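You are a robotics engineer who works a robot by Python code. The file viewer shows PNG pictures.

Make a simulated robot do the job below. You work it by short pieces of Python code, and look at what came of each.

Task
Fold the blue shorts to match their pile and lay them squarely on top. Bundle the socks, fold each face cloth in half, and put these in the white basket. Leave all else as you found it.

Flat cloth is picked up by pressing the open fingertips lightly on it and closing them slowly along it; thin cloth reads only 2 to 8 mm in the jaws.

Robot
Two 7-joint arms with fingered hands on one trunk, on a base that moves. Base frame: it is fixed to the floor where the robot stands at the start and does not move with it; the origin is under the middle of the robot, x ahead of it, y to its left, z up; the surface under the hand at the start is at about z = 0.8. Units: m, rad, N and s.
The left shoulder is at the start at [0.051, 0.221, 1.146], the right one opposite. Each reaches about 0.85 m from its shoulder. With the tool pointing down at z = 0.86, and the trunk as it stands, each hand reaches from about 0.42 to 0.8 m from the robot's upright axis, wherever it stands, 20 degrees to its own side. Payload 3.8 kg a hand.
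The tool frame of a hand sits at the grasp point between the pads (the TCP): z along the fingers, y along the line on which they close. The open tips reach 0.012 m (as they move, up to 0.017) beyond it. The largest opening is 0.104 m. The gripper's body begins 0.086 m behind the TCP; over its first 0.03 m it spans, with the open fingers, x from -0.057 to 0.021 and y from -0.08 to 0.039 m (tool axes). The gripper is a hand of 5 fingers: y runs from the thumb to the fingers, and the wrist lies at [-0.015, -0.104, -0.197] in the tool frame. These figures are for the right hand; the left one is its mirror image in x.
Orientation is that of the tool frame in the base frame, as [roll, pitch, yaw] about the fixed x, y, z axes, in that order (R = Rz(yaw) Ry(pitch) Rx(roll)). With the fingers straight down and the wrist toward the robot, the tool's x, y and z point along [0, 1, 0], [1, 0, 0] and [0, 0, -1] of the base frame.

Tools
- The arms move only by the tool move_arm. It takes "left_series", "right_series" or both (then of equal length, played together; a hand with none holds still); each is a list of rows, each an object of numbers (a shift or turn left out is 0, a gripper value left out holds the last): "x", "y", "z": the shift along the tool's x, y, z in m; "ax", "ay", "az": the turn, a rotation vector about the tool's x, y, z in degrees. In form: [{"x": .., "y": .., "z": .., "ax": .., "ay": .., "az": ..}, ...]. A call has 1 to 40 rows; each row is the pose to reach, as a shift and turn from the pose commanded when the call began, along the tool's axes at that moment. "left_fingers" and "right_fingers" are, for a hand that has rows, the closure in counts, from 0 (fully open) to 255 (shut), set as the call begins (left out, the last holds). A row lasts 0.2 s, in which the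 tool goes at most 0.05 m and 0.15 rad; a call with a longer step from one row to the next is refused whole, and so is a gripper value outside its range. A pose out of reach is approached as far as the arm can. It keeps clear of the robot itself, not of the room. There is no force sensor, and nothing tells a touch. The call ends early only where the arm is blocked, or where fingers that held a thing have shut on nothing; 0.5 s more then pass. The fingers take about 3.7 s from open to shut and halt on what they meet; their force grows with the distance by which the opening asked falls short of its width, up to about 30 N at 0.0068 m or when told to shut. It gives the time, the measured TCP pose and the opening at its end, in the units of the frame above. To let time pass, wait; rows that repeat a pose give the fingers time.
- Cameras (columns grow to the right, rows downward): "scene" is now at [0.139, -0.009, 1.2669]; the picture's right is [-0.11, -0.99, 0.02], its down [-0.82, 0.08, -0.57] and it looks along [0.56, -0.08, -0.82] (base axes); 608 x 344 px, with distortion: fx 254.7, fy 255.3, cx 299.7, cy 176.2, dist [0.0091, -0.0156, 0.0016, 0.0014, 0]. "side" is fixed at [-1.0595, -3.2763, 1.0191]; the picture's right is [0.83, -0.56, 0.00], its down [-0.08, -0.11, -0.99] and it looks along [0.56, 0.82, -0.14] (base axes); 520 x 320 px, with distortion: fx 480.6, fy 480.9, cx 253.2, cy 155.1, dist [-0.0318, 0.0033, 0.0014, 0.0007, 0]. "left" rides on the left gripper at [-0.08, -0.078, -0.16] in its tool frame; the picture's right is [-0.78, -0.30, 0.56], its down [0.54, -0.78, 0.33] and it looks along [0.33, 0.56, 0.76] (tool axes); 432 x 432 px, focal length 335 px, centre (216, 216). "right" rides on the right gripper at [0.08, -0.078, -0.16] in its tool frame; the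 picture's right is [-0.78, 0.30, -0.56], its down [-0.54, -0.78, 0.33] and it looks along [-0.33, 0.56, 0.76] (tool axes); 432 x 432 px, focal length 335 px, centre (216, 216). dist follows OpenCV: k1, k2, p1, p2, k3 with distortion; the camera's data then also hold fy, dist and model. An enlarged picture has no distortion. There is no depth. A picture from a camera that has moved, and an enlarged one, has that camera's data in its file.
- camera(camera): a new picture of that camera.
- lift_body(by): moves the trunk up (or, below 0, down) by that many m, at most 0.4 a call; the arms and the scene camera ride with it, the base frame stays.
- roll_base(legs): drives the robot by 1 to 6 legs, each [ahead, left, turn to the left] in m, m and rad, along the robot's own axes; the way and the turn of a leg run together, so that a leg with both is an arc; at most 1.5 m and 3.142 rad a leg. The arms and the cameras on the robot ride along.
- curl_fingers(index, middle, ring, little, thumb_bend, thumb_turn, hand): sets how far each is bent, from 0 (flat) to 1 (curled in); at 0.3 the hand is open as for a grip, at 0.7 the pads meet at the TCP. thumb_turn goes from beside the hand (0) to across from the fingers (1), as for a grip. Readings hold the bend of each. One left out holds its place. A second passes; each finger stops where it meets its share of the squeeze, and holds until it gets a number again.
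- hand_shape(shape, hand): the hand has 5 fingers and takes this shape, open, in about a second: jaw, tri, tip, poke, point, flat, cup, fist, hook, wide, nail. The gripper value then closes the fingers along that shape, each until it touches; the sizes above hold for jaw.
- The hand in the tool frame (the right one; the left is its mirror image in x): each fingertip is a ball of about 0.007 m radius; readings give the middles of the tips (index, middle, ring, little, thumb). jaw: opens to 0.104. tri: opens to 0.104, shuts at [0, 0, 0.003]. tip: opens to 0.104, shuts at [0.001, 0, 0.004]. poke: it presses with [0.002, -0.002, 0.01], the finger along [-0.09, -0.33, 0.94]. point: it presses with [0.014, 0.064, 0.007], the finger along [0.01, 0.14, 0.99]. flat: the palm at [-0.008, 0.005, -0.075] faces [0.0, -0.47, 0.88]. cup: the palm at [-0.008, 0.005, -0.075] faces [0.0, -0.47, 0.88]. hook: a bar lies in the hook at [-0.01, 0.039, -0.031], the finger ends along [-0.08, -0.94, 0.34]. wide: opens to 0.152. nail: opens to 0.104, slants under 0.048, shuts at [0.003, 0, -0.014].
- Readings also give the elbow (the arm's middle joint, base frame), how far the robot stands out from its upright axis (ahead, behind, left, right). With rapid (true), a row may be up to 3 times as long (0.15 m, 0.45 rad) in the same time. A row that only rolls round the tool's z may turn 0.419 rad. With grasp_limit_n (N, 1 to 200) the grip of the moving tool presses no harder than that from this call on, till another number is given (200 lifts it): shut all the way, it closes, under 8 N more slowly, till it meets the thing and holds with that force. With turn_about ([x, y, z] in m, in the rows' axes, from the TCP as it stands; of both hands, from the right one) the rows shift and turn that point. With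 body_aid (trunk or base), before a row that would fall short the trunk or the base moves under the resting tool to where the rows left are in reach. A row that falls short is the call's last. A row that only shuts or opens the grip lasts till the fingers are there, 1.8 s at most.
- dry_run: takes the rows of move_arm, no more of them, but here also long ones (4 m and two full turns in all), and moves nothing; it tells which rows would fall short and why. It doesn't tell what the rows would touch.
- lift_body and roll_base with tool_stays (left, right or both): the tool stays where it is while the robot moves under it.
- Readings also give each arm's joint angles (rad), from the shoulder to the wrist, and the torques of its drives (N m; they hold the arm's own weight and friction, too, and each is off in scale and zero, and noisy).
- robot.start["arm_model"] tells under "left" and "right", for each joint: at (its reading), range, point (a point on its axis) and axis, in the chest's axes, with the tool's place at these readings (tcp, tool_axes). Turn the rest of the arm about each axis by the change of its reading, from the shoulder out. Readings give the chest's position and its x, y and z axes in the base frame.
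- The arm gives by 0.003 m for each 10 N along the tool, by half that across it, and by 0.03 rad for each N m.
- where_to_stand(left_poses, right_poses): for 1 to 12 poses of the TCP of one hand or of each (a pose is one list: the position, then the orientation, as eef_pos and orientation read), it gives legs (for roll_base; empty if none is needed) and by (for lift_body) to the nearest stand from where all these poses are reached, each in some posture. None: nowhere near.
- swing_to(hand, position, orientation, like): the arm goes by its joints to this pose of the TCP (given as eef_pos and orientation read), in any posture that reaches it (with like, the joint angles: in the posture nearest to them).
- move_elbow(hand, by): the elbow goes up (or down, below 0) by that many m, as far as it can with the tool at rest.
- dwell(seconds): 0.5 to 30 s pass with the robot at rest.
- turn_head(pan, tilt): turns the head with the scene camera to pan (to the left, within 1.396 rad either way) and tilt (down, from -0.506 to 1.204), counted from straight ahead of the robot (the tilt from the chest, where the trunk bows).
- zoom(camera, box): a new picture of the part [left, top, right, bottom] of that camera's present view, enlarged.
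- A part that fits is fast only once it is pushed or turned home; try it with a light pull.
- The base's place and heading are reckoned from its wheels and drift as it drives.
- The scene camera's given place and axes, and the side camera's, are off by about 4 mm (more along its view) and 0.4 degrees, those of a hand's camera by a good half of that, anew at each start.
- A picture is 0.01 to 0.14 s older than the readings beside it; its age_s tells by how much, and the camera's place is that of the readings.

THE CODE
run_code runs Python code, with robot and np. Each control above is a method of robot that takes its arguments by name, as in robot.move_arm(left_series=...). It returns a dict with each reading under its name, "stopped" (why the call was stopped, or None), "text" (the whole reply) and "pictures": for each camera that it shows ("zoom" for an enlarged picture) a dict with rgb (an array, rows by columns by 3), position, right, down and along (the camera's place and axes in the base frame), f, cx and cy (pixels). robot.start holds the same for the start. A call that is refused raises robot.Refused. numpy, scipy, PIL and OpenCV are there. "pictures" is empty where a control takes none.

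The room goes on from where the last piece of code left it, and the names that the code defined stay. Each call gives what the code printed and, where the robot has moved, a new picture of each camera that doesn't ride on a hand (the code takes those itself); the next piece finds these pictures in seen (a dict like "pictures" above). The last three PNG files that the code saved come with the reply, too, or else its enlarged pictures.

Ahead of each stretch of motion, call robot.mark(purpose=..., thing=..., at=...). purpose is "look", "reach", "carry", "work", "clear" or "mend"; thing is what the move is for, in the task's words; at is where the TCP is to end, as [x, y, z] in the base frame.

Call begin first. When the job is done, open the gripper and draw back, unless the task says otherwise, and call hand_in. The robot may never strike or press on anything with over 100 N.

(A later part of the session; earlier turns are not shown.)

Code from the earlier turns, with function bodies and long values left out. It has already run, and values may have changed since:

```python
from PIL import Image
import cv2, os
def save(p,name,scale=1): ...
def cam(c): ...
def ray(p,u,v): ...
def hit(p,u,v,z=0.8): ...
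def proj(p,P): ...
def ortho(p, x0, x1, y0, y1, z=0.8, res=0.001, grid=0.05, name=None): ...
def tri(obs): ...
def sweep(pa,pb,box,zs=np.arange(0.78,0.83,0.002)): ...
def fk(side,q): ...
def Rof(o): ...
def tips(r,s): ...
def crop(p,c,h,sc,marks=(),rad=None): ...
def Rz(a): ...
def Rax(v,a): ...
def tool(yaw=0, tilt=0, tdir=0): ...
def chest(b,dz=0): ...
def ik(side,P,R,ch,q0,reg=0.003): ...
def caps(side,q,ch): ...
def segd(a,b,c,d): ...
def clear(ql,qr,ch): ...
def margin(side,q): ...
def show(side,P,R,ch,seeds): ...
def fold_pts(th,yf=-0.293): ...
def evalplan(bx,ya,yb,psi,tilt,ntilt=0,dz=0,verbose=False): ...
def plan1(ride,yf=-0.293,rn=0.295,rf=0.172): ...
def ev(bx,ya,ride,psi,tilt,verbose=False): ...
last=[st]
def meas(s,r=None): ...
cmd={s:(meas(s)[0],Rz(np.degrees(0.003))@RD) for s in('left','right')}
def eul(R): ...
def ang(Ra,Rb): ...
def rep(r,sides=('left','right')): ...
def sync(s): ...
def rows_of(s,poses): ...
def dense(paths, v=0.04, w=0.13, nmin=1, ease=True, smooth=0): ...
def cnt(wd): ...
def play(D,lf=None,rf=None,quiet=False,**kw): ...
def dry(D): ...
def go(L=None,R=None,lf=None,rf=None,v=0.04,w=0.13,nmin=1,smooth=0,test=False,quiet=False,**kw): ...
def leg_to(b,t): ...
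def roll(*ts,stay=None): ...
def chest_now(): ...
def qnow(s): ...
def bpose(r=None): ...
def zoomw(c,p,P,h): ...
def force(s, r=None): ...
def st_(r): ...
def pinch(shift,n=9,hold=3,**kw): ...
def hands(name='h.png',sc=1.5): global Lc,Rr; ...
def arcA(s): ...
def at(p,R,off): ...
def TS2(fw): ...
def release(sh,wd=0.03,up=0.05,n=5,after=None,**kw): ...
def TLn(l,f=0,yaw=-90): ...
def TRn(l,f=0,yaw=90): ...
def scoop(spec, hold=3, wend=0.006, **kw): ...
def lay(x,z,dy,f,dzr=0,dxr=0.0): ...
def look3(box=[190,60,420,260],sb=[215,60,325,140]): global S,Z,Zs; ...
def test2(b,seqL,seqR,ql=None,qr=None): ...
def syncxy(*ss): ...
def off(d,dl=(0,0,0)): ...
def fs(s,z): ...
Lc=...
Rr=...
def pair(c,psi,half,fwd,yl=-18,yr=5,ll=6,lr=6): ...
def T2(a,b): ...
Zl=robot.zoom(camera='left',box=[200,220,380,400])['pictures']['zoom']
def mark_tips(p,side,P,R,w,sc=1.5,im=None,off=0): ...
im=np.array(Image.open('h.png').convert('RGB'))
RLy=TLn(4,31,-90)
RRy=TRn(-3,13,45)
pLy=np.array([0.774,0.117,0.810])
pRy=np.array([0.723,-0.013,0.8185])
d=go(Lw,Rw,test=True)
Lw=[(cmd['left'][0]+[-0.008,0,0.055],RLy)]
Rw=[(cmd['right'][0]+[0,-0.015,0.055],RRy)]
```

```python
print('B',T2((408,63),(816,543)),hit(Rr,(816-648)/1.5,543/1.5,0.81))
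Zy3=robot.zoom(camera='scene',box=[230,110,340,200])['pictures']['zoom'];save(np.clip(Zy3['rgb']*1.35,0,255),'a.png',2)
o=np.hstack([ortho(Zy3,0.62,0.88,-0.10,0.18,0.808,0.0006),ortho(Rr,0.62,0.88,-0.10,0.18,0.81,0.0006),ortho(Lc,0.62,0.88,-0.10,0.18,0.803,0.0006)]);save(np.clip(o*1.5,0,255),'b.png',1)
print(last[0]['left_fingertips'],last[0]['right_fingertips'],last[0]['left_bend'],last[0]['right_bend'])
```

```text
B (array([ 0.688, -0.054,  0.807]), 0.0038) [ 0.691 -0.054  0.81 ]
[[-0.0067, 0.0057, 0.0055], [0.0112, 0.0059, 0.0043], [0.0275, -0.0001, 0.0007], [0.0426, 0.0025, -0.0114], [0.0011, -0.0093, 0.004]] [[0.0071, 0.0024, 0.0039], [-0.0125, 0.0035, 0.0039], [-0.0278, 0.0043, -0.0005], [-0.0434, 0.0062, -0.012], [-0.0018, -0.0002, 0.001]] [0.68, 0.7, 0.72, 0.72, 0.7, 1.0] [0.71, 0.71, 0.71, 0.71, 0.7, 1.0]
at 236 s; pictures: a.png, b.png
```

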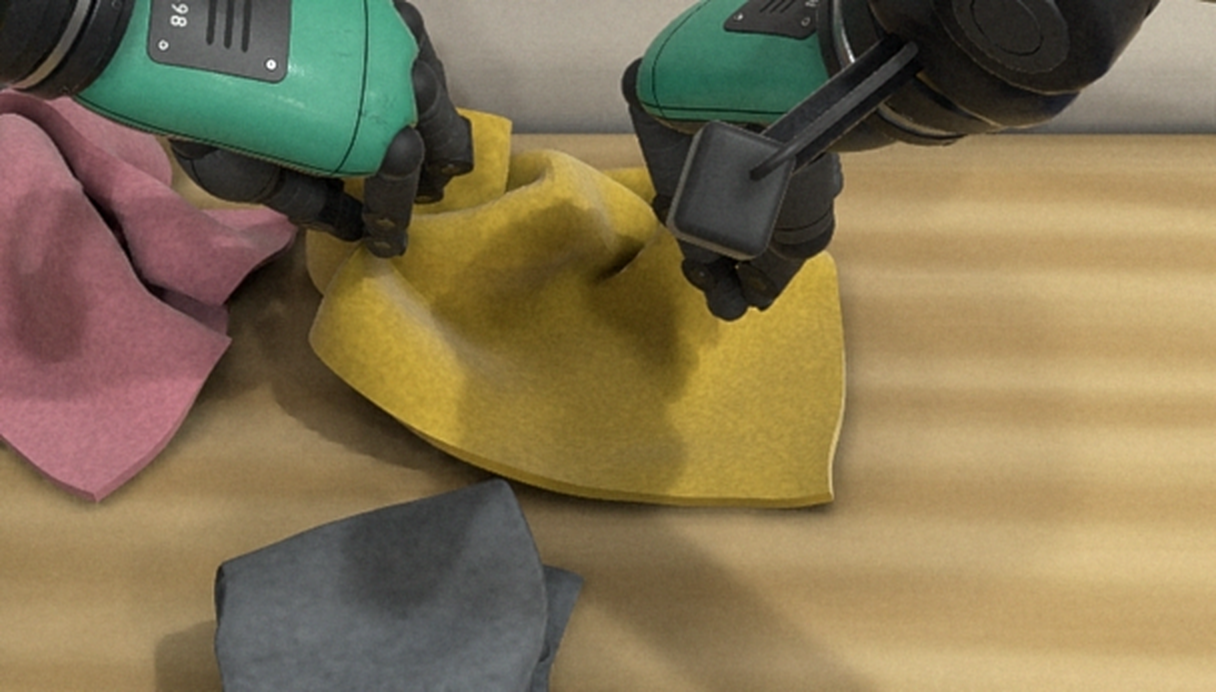

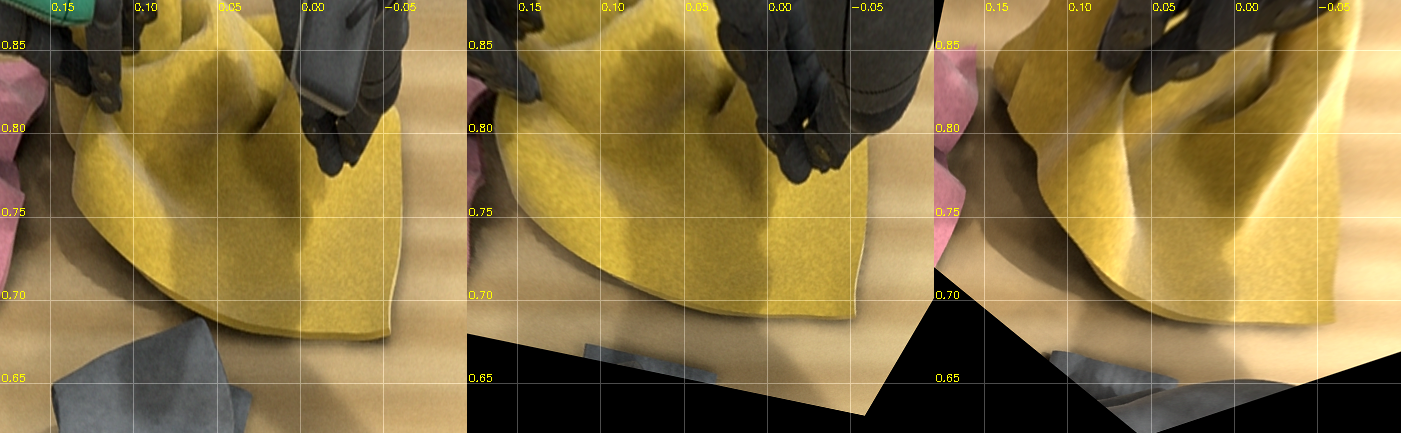

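```python
def tipsT(side,w):
    m=1 if side=='right' else -1
    return np.array([[0.0063*m,w/2+0.0072,0.004],[-0.0112*m,w/2+0.0072,0.0043],[-0.027*m,w/2+0.0072,0.0008],[0,-w/2-0.0072,0.0029]])
def level(side,R,w,bias=0.0):
    # turn about the horizontal normal of the closing line till the thumb is as low as the lowest finger (bias>0: thumb lower)
    T=tipsT(side,w)
    for _ in range(6):
        z=(T@R.T)[:,2];e=z[:3].min()-z[3]-bias
        y=R[:,1].copy();y[2]=0;y/=np.linalg.norm(y);ax=np.cross(y,[0,0,1])
        R=Rax(ax,-np.degrees(e/(w+0.0144)))@R
    return R
ZT={'left':0.797,'right':0.805}
def touch(side,xy,R,w,press=0.004,th=0.004):
    z=(tipsT(side,w)@R.T)[:,2].min()
    return np.array([xy[0],xy[1],ZT[side]+th+0.007-z-press])
RRy=level('right',tool(35),0.05);pRy=touch('right',(0.732,-0.021),RRy,0.05,0.004)
print(pRy,tipsT('right',0.05)@RRy.T+pRy)
robot.mark(purpose='mend',thing='yellow face cloth',at=pRy.tolist())
Rw=[(pRy+[0,0,0.022],RRy),(pRy,RRy)]
d=go(None,Rw,test=True)
if 'every row is in reach' in d['text']:
    r=go(None,Rw,rf=cnt(0.05),nmin=10);st_(r)
    hands()
```

```text
[ 0.732 -0.021  0.816] [[ 0.755  0.003  0.812]
 [ 0.765 -0.012  0.812]
 [ 0.774 -0.025  0.815]
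 [ 0.706 -0.039  0.812]]
4 rows: every row is in reach
right fingertips at the last pose, as now bent (base frame): [[0.731, -0.015, 0.812], [0.742, -0.03, 0.812], [0.752, -0.043, 0.816], [0.762, -0.054, 0.828], [0.733, -0.024, 0.815]]
t 238.8 stopped None base [ 0.059 -0.018 -0.   ] chest z 1.1504
  R [ 0.733 -0.022  0.819] err mm [ 0.8 -1.1  3.2] rot 0.006 w 0.0505 q [ 1.66  0.24 -1.93  0.98  1.61 -0.56  0.2 ] elb [ 0.4   -0.281  1.118]
    left z 0.8632 dz 0.2 Fz -24.5 w 0.0 tq [19.03, 0.39, 6.12, 2.13, 0.57, 0.63, 0.0] tipz [0.855 0.866 0.86 ]
    right z 0.8188 dz 3.2 Fz -19.4 w 0.0505 tq [14.63, 0.11, 3.41, -0.46, 0.02, 0.16, 0.08] tipz [0.816 0.815 0.815]
at 239 s; pictures: scene, side, h.png
```

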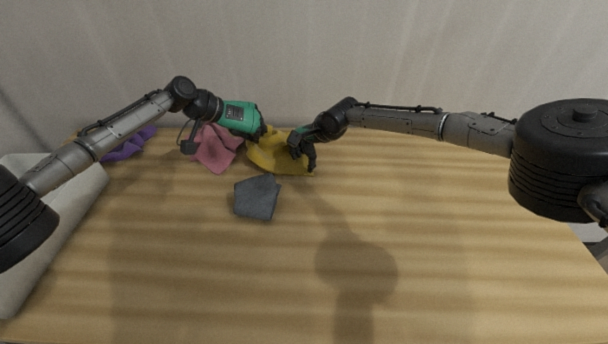

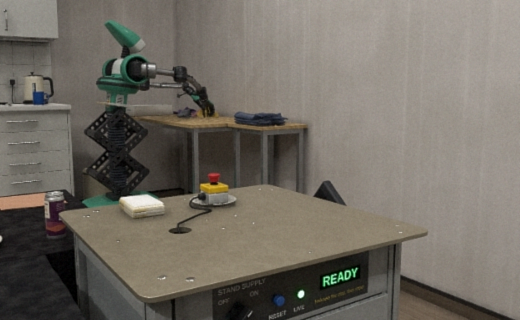

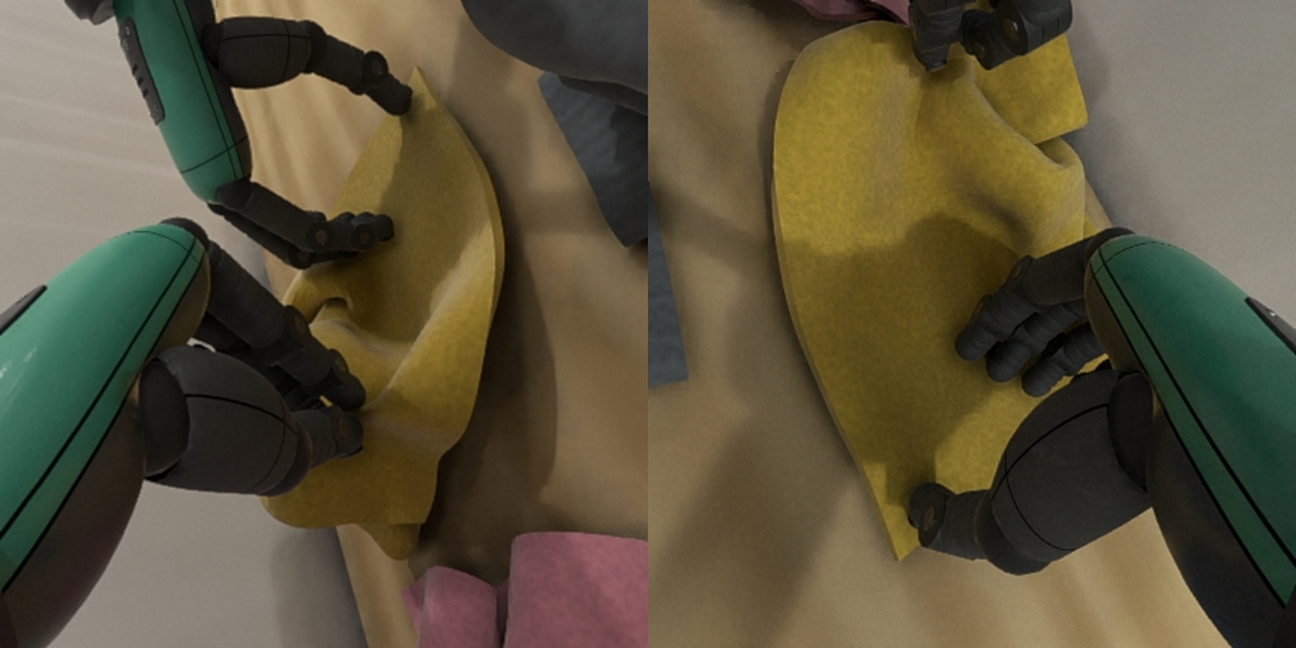

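```python
r=pinch({'right':[0.003,0.002,-0.001]},n=8,hold=3)
print(r['right_fingertips'],r['right_bend'])
hands()
```

```text
left z 0.8634 dz 0.4 Fz -24.7 w 0.0 tq [19.03, 0.77, 6.3, 2.53, 0.5, 0.58, 0.01] tipz [0.856 0.866 0.86 ]
    right z 0.8196 dz 5.0 Fz -18.4 w 0.0 tq [13.95, 0.78, 2.88, -0.81, -0.14, 0.21, -0.01] tipz [0.815 0.817 0.815]
[[0.0075, 0.0052, 0.005], [-0.0144, 0.0037, 0.0032], [-0.0283, -0.001, -0.0001], [-0.0427, 0.0025, -0.0119], [0.0003, -0.0121, 0.004]] [0.67, 0.71, 0.72, 0.72, 0.69, 1.0]
at 243 s; pictures: scene, side, h.png
```

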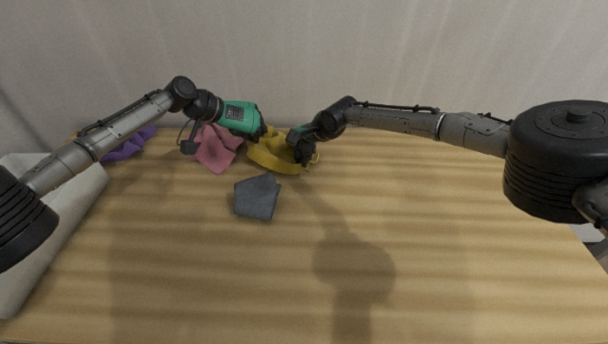

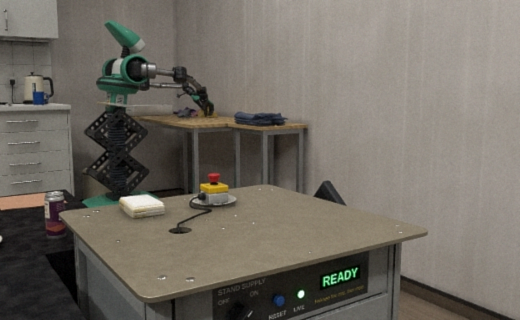

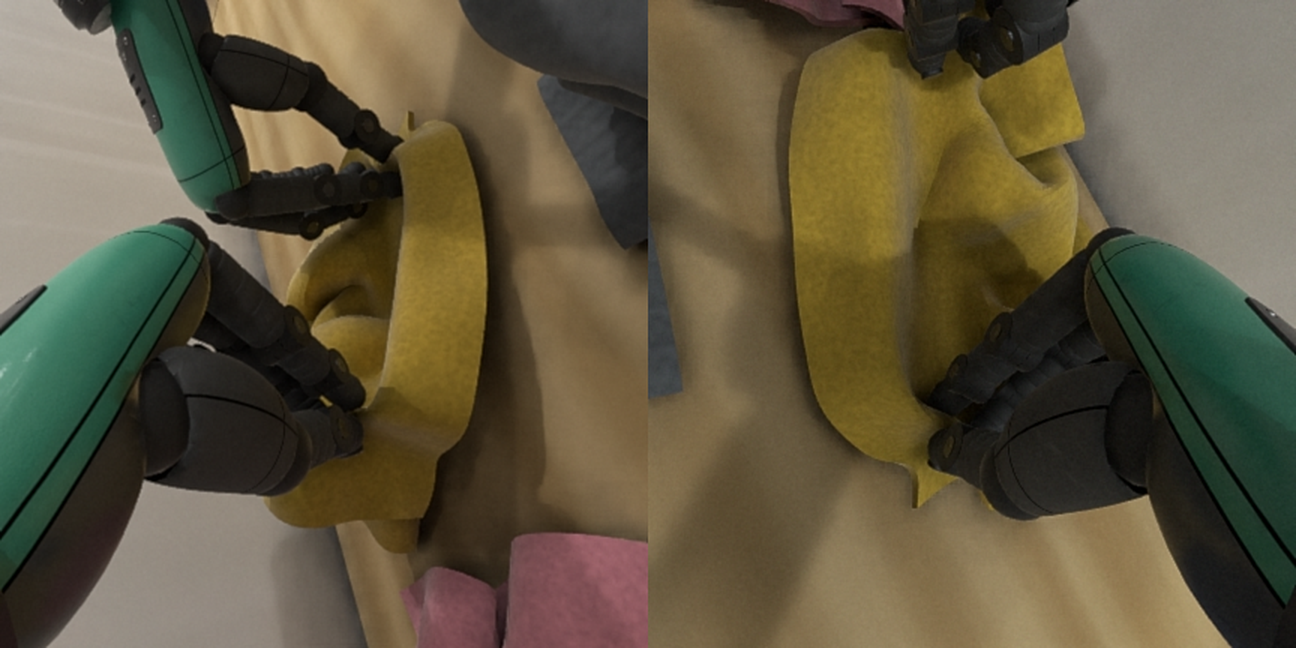

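```python
robot.mark(purpose='work',thing='yellow face cloth',at=[0.73,-0.05,1.04])
RL1=TLn(8,28,-70);RR1=TRn(8,20,42)
Lw=[((0.76,0.105,0.91),TLn(5,31,-85)),((0.745,0.06,1.01),RL1),((0.735,-0.05,1.045),TLn(8,28,-60))]
Rw=[((0.735,-0.035,0.90),TRn(3,8,38)),((0.735,-0.09,1.01),RR1),((0.735,-0.203,1.045),TRn(8,22,50))]
d=go(Lw,Rw,test=True,smooth=1)
if 'every row is in reach' in d['text']:
    r=go(Lw,Rw,v=0.03,smooth=1)
    print(r['left_fingertips'],r['right_fingertips'])
    hands()
    Z=robot.zoom(camera='scene',box=[230,40,450,200])['pictures']['zoom'];save(np.clip(Z['rgb']*1.35,0,255),'a.png',2)
    Zs=robot.zoom(camera='side',box=[175,55,285,135])['pictures']['zoom'];save(np.clip(Zs['rgb']*1.4,0,255),'s.png',2)
```

```text
10 rows: every row is in reach
left fingertips at the last pose, as now bent (base frame): [[0.735, -0.059, 1.04], [0.749, -0.05, 1.048], [0.757, -0.037, 1.056], [0.763, -0.03, 1.073], [0.735, -0.043, 1.039]]
right fingertips at the last pose, as now bent (base frame): [[0.735, -0.195, 1.041], [0.748, -0.21, 1.047], [0.754, -0.223, 1.053], [0.761, -0.231, 1.069], [0.73, -0.213, 1.037]]
t 246.4 stopped None base [ 0.059 -0.018 -0.   ] chest z 1.151
  L [ 0.735 -0.051  1.045] err mm [ 0.4 -1.2  0. ] rot 0.005 w 0.0 q [ 1.64  0.47 -1.36  1.4   1.23 -0.65 -0.21] elb [0.384 0.309 1.131]
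  R [ 0.735 -0.204  1.046] err mm [-0.3 -1.3  0.5] rot 0.003 w 0.0 q [ 1.93  0.94 -1.76  1.49  1.92 -0.52 -0.59] elb [ 0.302 -0.457  1.183]
[[-0.0067, 0.0057, 0.0055], [0.0119, 0.0061, 0.0043], [0.0275, -0.0001, 0.0007], [0.0426, 0.0025, -0.0114], [0.0013, -0.0077, 0.0044]] [[0.0066, 0.0065, 0.0059], [-0.0138, 0.0041, 0.0048], [-0.0283, -0.001, -0.0001], [-0.0427, 0.0025, -0.0119], [0.0012, -0.0107, 0.0039]]
at 247 s; pictures: scene, side, h.png, a.png, s.png
```

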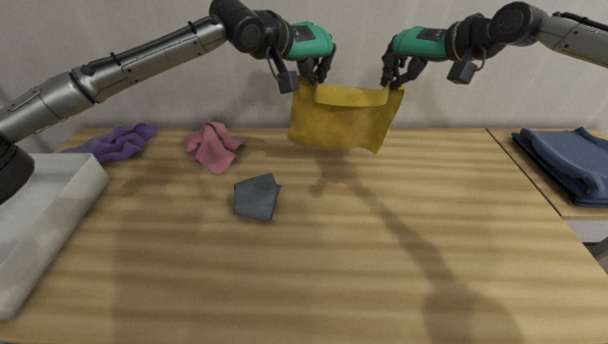

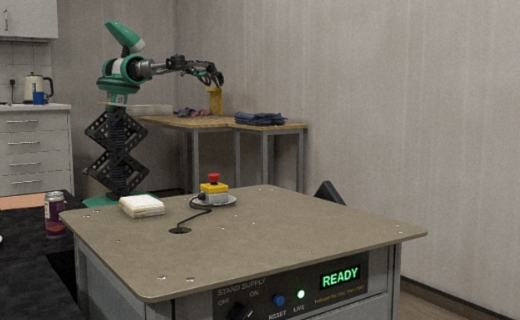

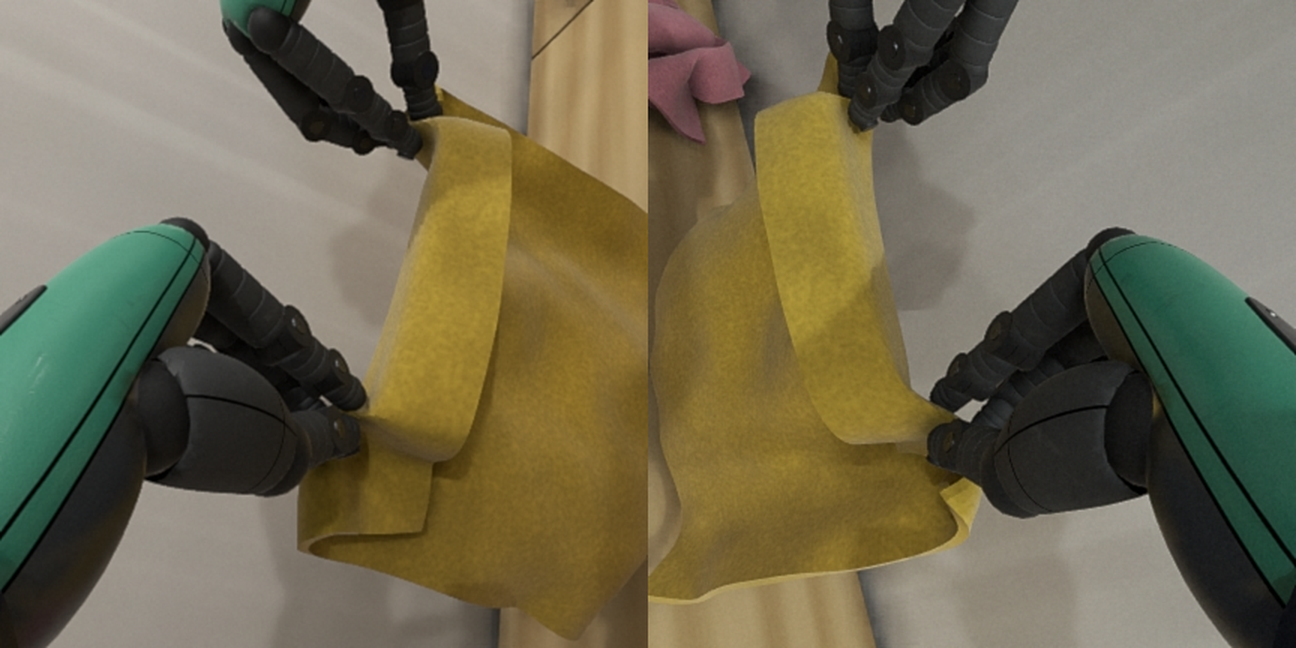

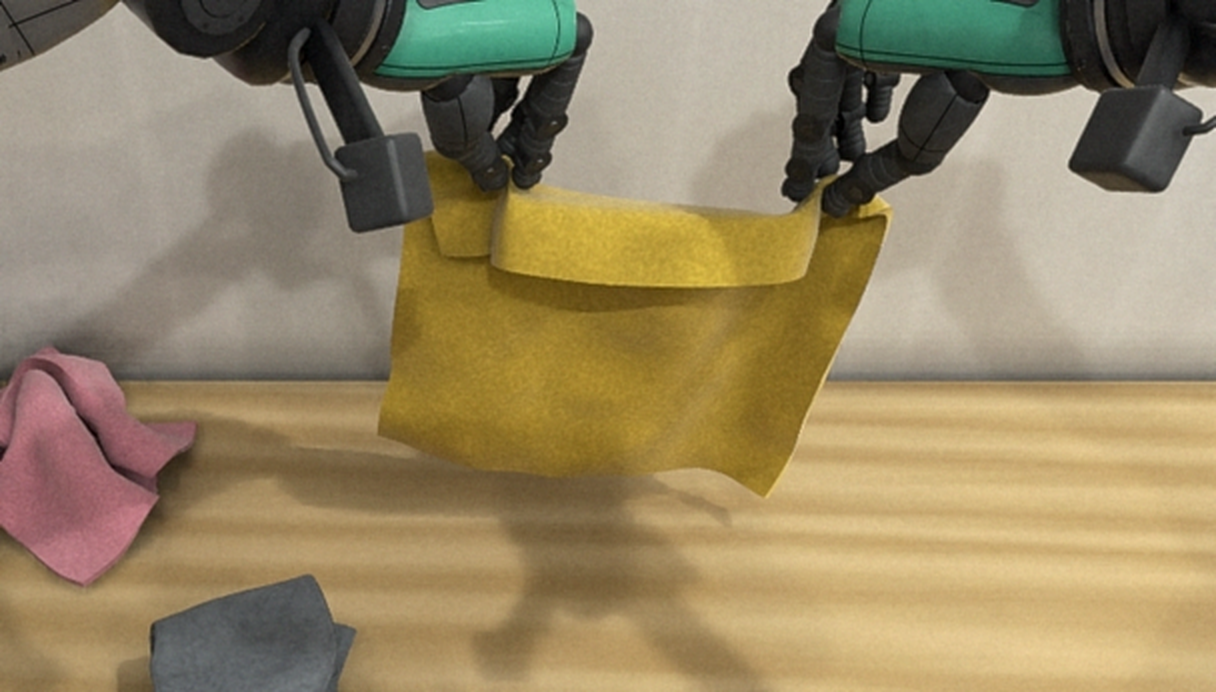

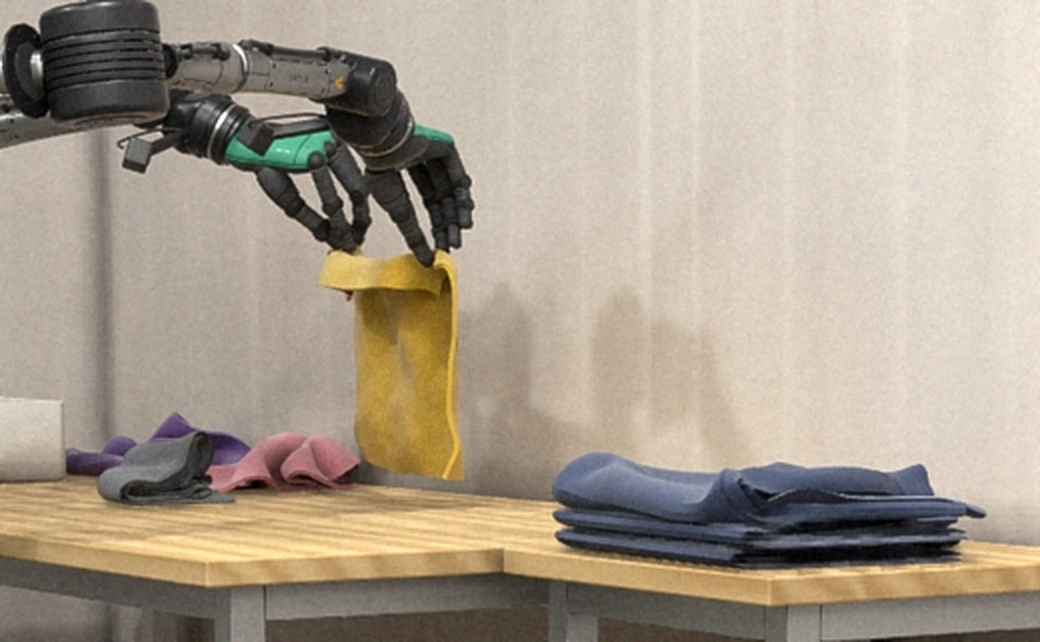

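```python
yc=-0.127;h=0.077
def two(x,z,f,yl,yr,yc=yc,h=h,l=8): return ((x,yc+h,z),TLn(l,f,yl)),((x,yc-h,z+0.004),TRn(l,f,yr))
seq=[two(0.70,1.0,24,-60,50),two(0.62,0.94,18,-58,48),two(0.54,0.888,12,-56,46),two(0.512,0.866,8,-55,45),two(0.520,0.832,5,-55,45,l=4)]
Lw=[s[0] for s in seq];Rw=[s[1] for s in seq]
robot.mark(purpose='work',thing='yellow face cloth',at=list(Lw[-1][0]))
d=go(Lw,Rw,test=True,smooth=1)
if 'every row is in reach' in d['text']:
    r=go(Lw,Rw,v=0.028,smooth=1)
    hands()
    Z=robot.zoom(camera='scene',box=[220,110,470,300])['pictures']['zoom'];save(np.clip(Z['rgb']*1.35,0,255),'a.png',2)
```

```text
10 rows: every row is in reach
left fingertips at the last pose, as now bent (base frame): [[0.519, -0.059, 0.827], [0.534, -0.05, 0.829], [0.543, -0.035, 0.833], [0.555, -0.027, 0.847], [0.518, -0.044, 0.827]]
right fingertips at the last pose, as now bent (base frame): [[0.52, -0.196, 0.831], [0.534, -0.212, 0.832], [0.539, -0.226, 0.838], [0.55, -0.235, 0.851], [0.512, -0.212, 0.831]]
t 250.5 stopped None base [ 0.06  -0.018 -0.   ] chest z 1.1505
  L [ 0.52  -0.051  0.832] err mm [ 0.5 -0.9 -0.2] rot 0.006 w 0.0 q [ 1.29  0.67 -1.5   1.97  0.8  -0.84  0.47] elb [0.336 0.362 1.045]
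  R [ 0.52  -0.205  0.835] err mm [-0.1 -1.1 -0.6] rot 0.005 w 0.0 q [ 1.83  1.3  -2.1   2.14  1.12 -0.44  0.24] elb [ 0.214 -0.513  1.142]
at 251 s; pictures: scene, side, h.png, a.png
```

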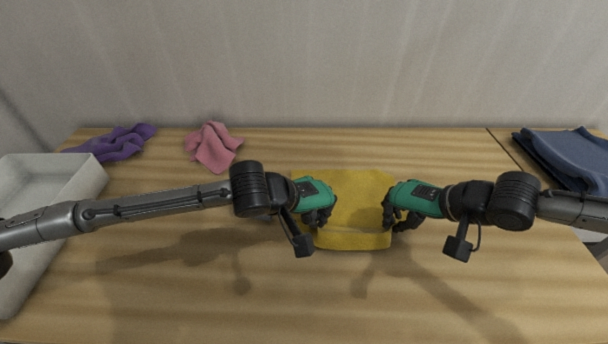

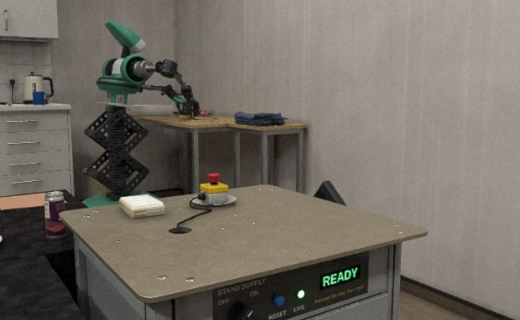

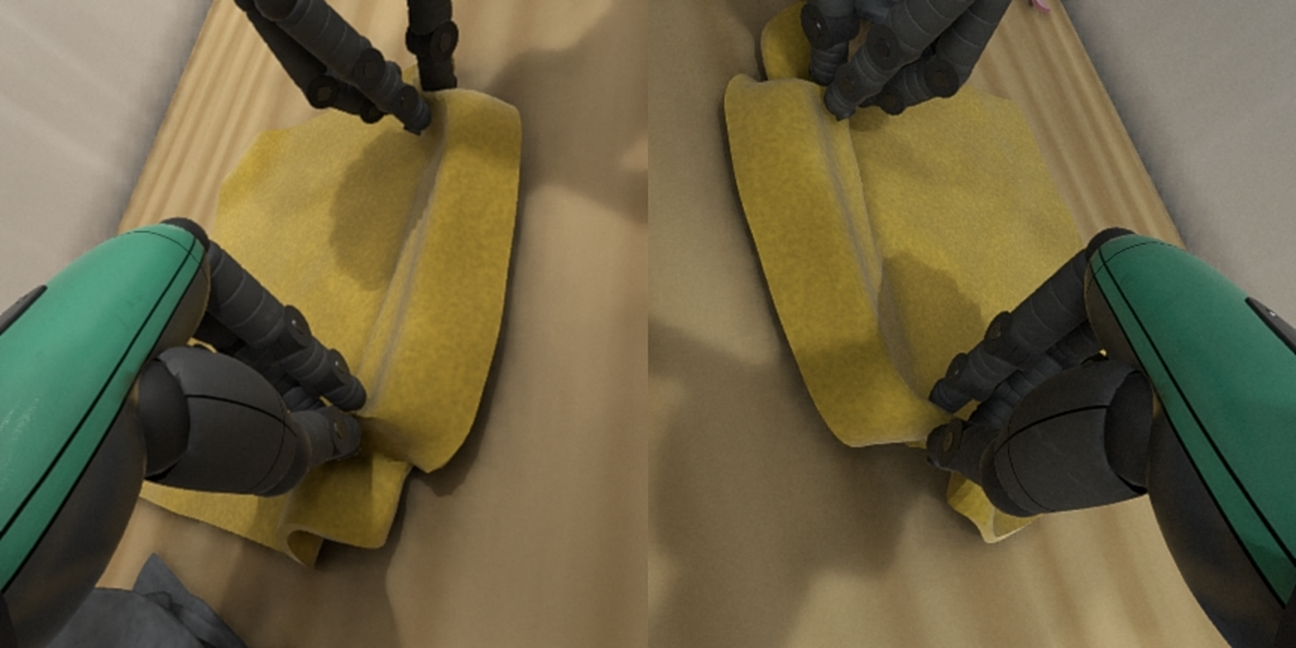

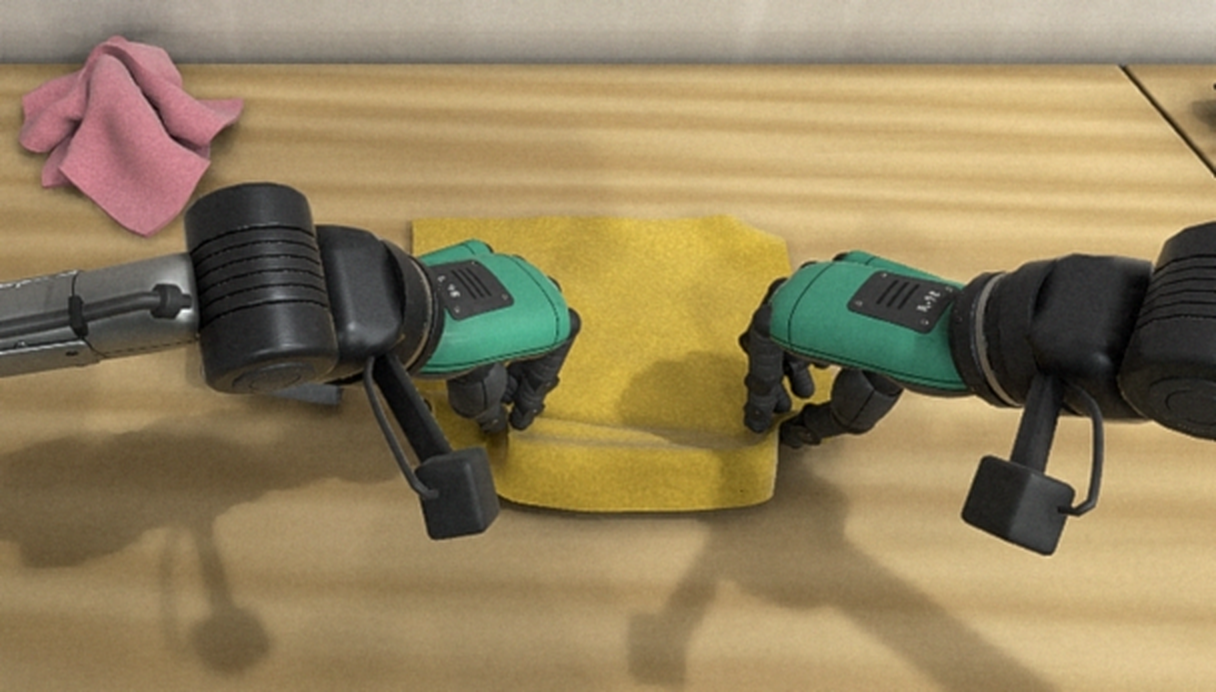

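```python
robot.mark(purpose='work',thing='yellow face cloth',at=[0.50,-0.05,0.84])
PL,RL=cmd['left'];PR,RR=cmd['right']
go([(PL+[-0.022,0,0.006],RL)],[(PR+[-0.022,0,0.006],RR)],v=0.012,quiet=True)
robot.mark(purpose='clear',thing='yellow face cloth',at=[0.53,-0.02,0.92])
PL,RL=cmd['left'];PR,RR=cmd['right']
a,b=pair((0.535,-0.125,0.925),0,0.125,0)
D=dense({'left':[(PL+[0,0.005,0.045],RL),a],'right':[(PR+[0,-0.005,0.045],RR),b]},v=0.025,w=0.12,smooth=1)
D={'left':[(PL+[0,0.002*i,0.001*i],RL) for i in range(1,4)]+[(p+[0,0.006,0.003],R_) for p,R_ in D['left']],'right':[(PR+[0,-0.002*i,0.001*i],RR) for i in range(1,4)]+[(p+[0,-0.006,0.003],R_) for p,R_ in D['right']]}
d=dry(D)
if 'every row is in reach' in d['text']:
    r=play(D,lf=cnt(0.05),rf=cnt(0.05))
    hands()
    Z=robot.zoom(camera='scene',box=[220,110,470,300])['pictures']['zoom'];save(np.clip(Z['rgb']*1.35,0,255),'a.png',2)
    B=(0.42,0.78,-0.30,0.06)
    o=np.hstack([ortho(Z,*B,0.805,0.0008),ortho(Lc,*B,0.803,0.0008),ortho(Rr,*B,0.809,0.0008)]);save(np.clip(o*1.4,0,255),'b.png',1)
```

```text
12 rows: every row is in reach
left fingertips at the last pose, as now bent (base frame): [[0.537, -0.003, 0.924], [0.544, 0.014, 0.922], [0.544, 0.031, 0.924], [0.551, 0.046, 0.936], [0.528, 0.009, 0.924]]
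right fingertips at the last pose, as now bent (base frame): [[0.541, -0.249, 0.924], [0.54, -0.268, 0.922], [0.537, -0.285, 0.925], [0.541, -0.301, 0.935], [0.524, -0.256, 0.924]]
t 254.9 stopped None base [ 0.059 -0.018 -0.   ] chest z 1.1507
  L [0.535 0.005 0.928] err mm [ 0.3 -1.  -0.4] rot 0.004 w 0.0502 q [ 1.38  0.74 -1.31  2.12  0.83 -1.29  1.09] elb [0.334 0.381 1.075]
  R [ 0.535 -0.258  0.928] err mm [ 0.5 -1.6 -0.2] rot 0.002 w 0.0502 q [ 2.03  1.39 -1.98  2.22  1.11 -0.94  0.94] elb [ 0.19  -0.521  1.159]
at 255 s; pictures: scene, side, h.png, a.png, b.png
```

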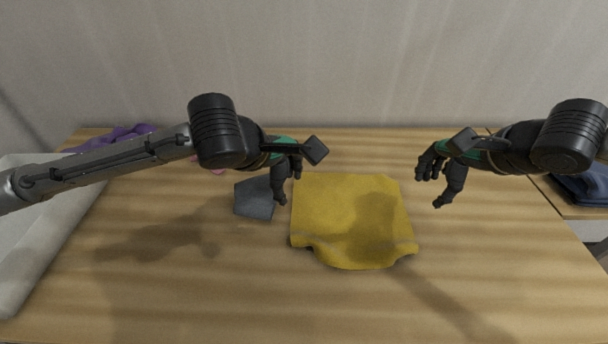

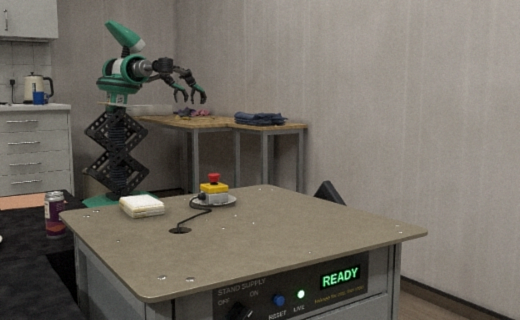

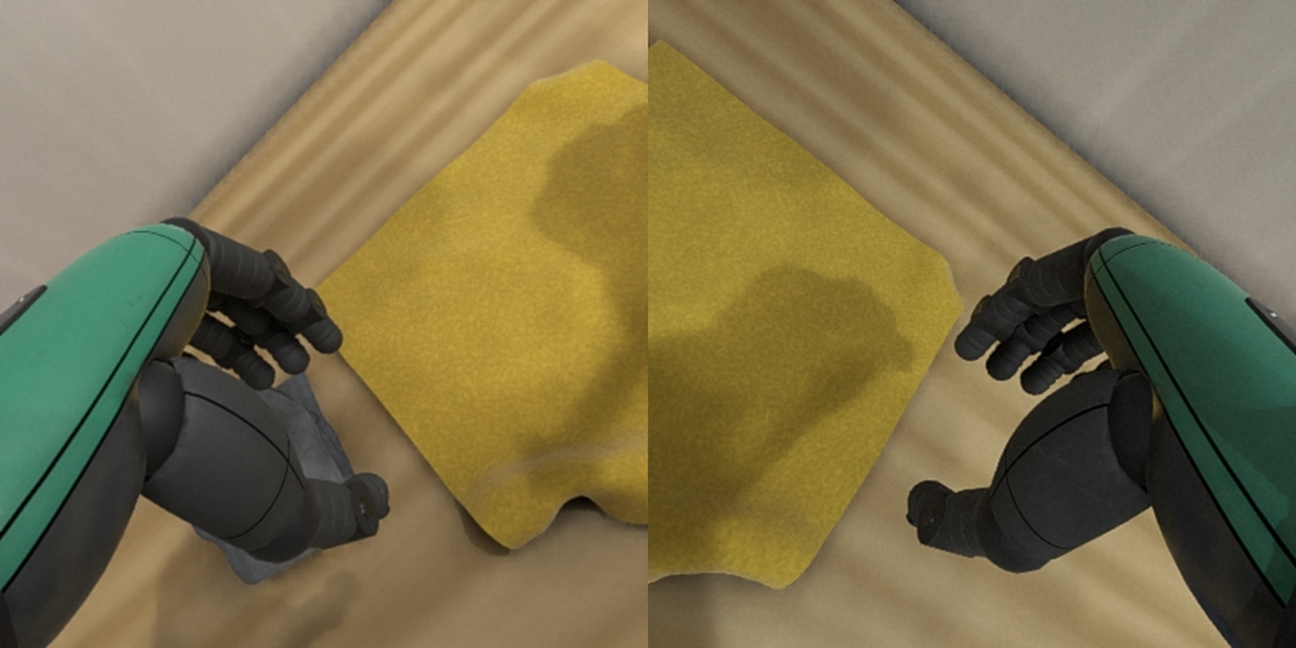

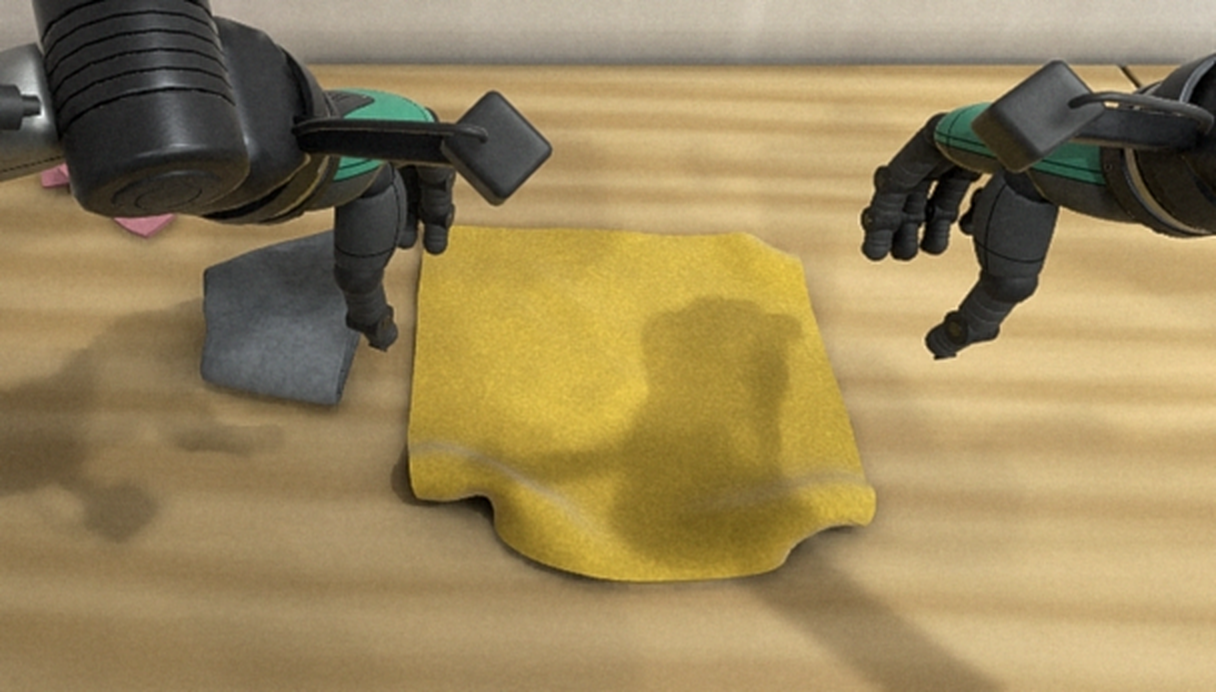

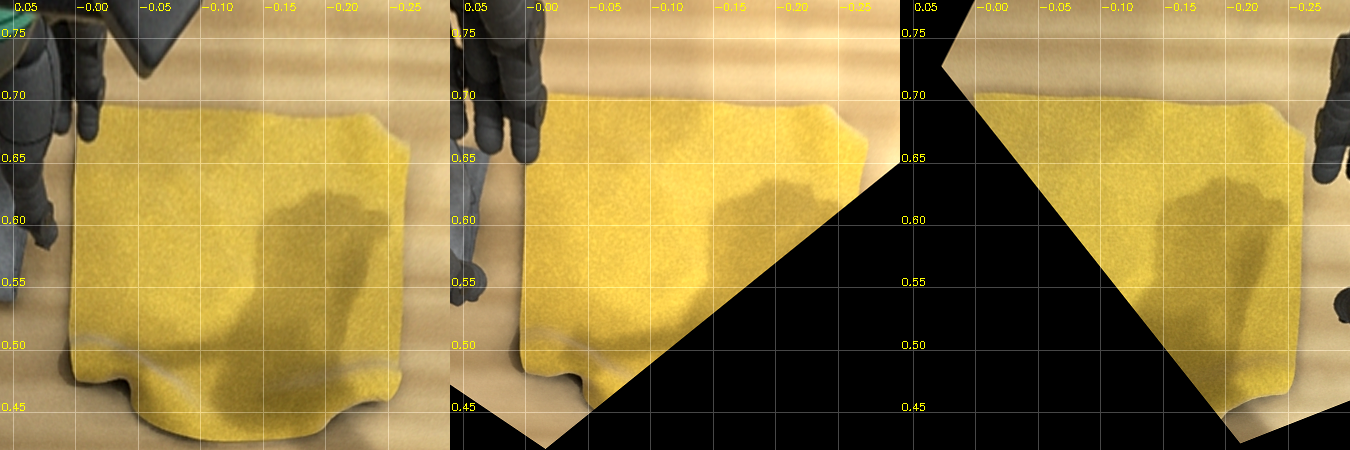

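```python
def midposes(cL,cR,psi,w=0.05,lean=8,press=0.0045):
    RL=level('left',Rz(psi)@tool(0,lean,-90),w);RR=level('right',Rz(psi)@tool(0,lean,90),w)
    return (touch('left',cL,RL,w,press),RL),(touch('right',cR,RR,w,press),RR)
mL,mR=midposes((0.575,-0.027),(0.566,-0.234),-2.3)
print(mL[0],mR[0]);print(tipsT('left',0.05)@mL[1].T+mL[0]);print(tipsT('right',0.05)@mR[1].T+mR[0])
seq=[pair((0.50,0.56,1.02),75,0.10,25,-5,0,8,8),pair((0.515,0.65,0.915),84,0.10,33,-5,0,8,8),pair((0.507,0.59,0.85),84,0.10,15,-5,0,8,8)]
test2((0.085,0.06,58),[s[0] for s in seq],[s[1] for s in seq])
Lw=[(mL[0]+[0,0,0.03],mL[1]),mL];Rw=[(mR[0]+[0,0,0.03],mR[1]),mR]
d=go(Lw,Rw,test=True)
if 'every row is in reach' in d['text']:
    robot.mark(purpose='reach',thing='yellow face cloth',at=mL[0].tolist())
    r=go(Lw,Rw,v=0.025,smooth=1);st_(r)
    hands()
```

```text
[ 0.575 -0.027  0.808] [ 0.566 -0.234  0.816]
[[ 0.607 -0.035  0.806]
 [ 0.608 -0.018  0.804]
 [ 0.608 -0.002  0.805]
 [ 0.543 -0.026  0.804]]
[[ 0.599 -0.229  0.814]
 [ 0.598 -0.246  0.812]
 [ 0.597 -0.262  0.813]
 [ 0.534 -0.232  0.812]]
   (0.085, 0.06, 58) L [ 1.17  0.28 -0.97  1.77  0.05 -1.59  1.14] 0.0 R [ 1.01  0.7  -0.55  1.63  0.92 -0.96  0.24] 0.0 [0.037 0.183]
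   (0.085, 0.06, 58) L [ 1.09  0.23 -1.11  1.43 -0.27 -1.35  1.39] 0.0 R [ 1.11  0.38 -0.63  0.92  1.38 -0.57 -0.58] 0.0 [0.037 0.175]
   (0.085, 0.06, 58) L [ 0.98  0.2  -1.04  1.48 -0.06 -1.44  1.35] 0.0 R [ 1.08  0.49 -0.76  1.04  1.21 -0.78 -0.27] 0.0 [0.037 0.164]
5 rows: every row is in reach
left fingertips at the last pose, as now bent (base frame): [[0.607, -0.036, 0.805], [0.608, -0.019, 0.804], [0.609, -0.002, 0.806], [0.611, 0.015, 0.815], [0.543, -0.027, 0.803]]
right fingertips at the last pose, as now bent (base frame): [[0.599, -0.23, 0.814], [0.598, -0.247, 0.812], [0.598, -0.263, 0.813], [0.599, -0.281, 0.823], [0.534, -0.233, 0.811]]
t 257.0 stopped None base [ 0.058 -0.018 -0.   ] chest z 1.1508
  L [ 0.575 -0.029  0.811] err mm [ 0.  -1.5  3.6] rot 0.005 w 0.0502 q [ 1.21  0.53 -1.45  1.83  0.48 -1.23  1.4 ] elb [0.346 0.325 1.02 ]
  R [ 0.566 -0.235  0.819] err mm [ 0.4 -1.   2.9] rot 0.002 w 0.0505 q [ 1.74  1.17 -2.02  2.06  0.65 -0.79  1.42] elb [ 0.249 -0.497  1.135]
    left z 0.8114 dz 3.6 Fz -17.0 w 0.0502 tq [11.32, -0.22, 4.56, 1.85, -0.1, 0.04, -0.12] tipz [0.808 0.808 0.806]
    right z 0.8187 dz 2.9 Fz -12.8 w 0.0505 tq [7.55, 0.66, 3.64, 1.71, -0.13, 0.04, 0.02] tipz [0.817 0.815 0.814]
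at 257 s; pictures: scene, side, h.png
```

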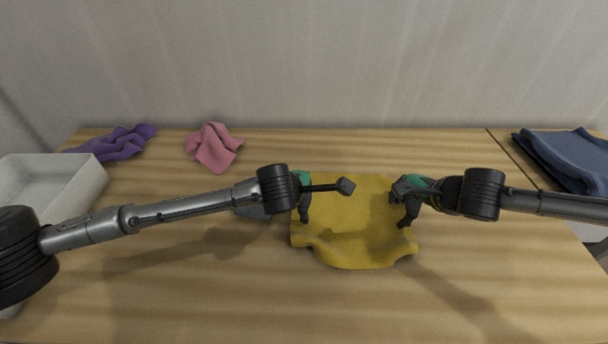

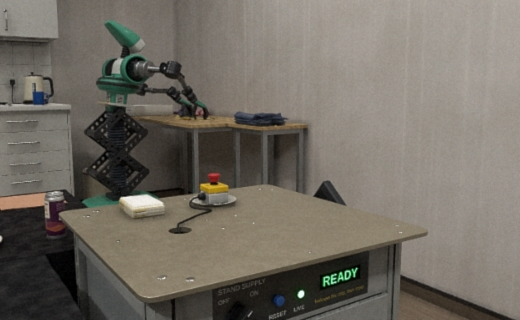

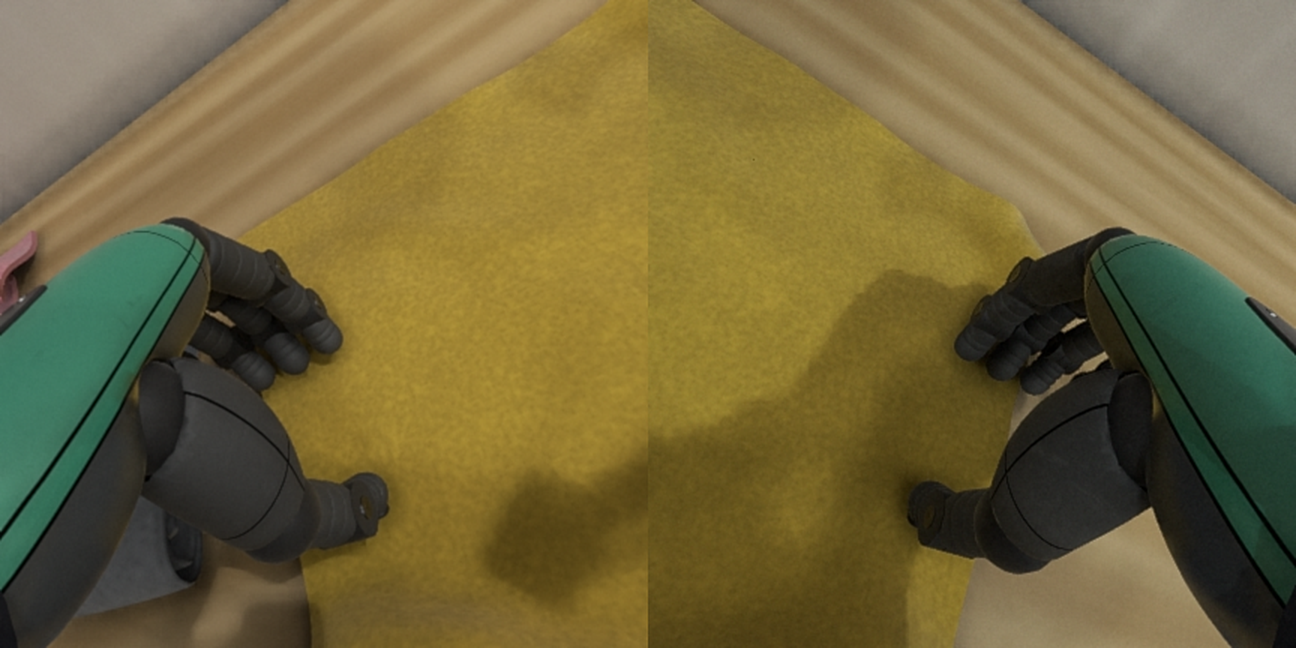

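```python
robot.mark(purpose='work',thing='yellow face cloth',at=mL[0].tolist())
def nod(side,deg):
    P,R=cmd[side];y=R[:,1].copy();y[2]=0;y/=np.linalg.norm(y);ax=np.cross(y,[0,0,1]);return Rax(ax,-deg)@R   # fingers lower
def pinch2(spec,n=11):
    D={s:[(cmd[s][0]+[0,0,dz],nod(s,dg))]*n for s,(dg,dz) in spec.items()}
    r=play(D,lf=255 if 'left' in D else None,rf=255 if 'right' in D else None,quiet=True);st_(r)
    for s in D: print(s,r[s+'_fingertips'],r[s+'_bend'])
    return r
print((tipsT('left',0.05)@nod('left',1.2).T)[:,2],(tipsT('left',0.05)@cmd['left'][1].T)[:,2])
r=pinch2({'left':(1.3,-0.0005),'right':(0.8,-0.001)})
hands()
Z=robot.zoom(camera='scene',box=[250,130,450,290])['pictures']['zoom'];save(np.clip(Z['rgb']*1.35,0,255),'a.png',2)
```

```text
[-0.002 -0.005 -0.004 -0.004] [-0.002 -0.004 -0.003 -0.004]
    left z 0.8112 dz 3.9 Fz -14.6 w 0.001 tq [10.11, 0.82, 3.75, 1.72, 0.02, -0.27, -0.16] tipz [0.808 0.807 0.807]
    right z 0.8188 dz 4.0 Fz -11.7 w 0.0 tq [7.49, 0.98, 2.85, 0.71, -0.06, -0.29, -0.07] tipz [0.816 0.814 0.816]
left [[-0.0065, 0.0036, 0.0043], [0.0111, 0.004, 0.0026], [0.0282, -0.0003, -0.0002], [0.0431, 0.0026, -0.012], [0.001, -0.0122, 0.0032]] [0.7, 0.71, 0.72, 0.72, 0.67, 1.0]
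right [[0.0075, 0.0017, 0.0042], [-0.0103, 0.004, 0.0033], [-0.0278, -0.0007, 0.0008], [-0.0416, 0.003, -0.0119], [0.0023, -0.0112, 0.0028]] [0.7, 0.71, 0.72, 0.72, 0.67, 1.0]
at 260 s; pictures: scene, side, h.png, a.png
```

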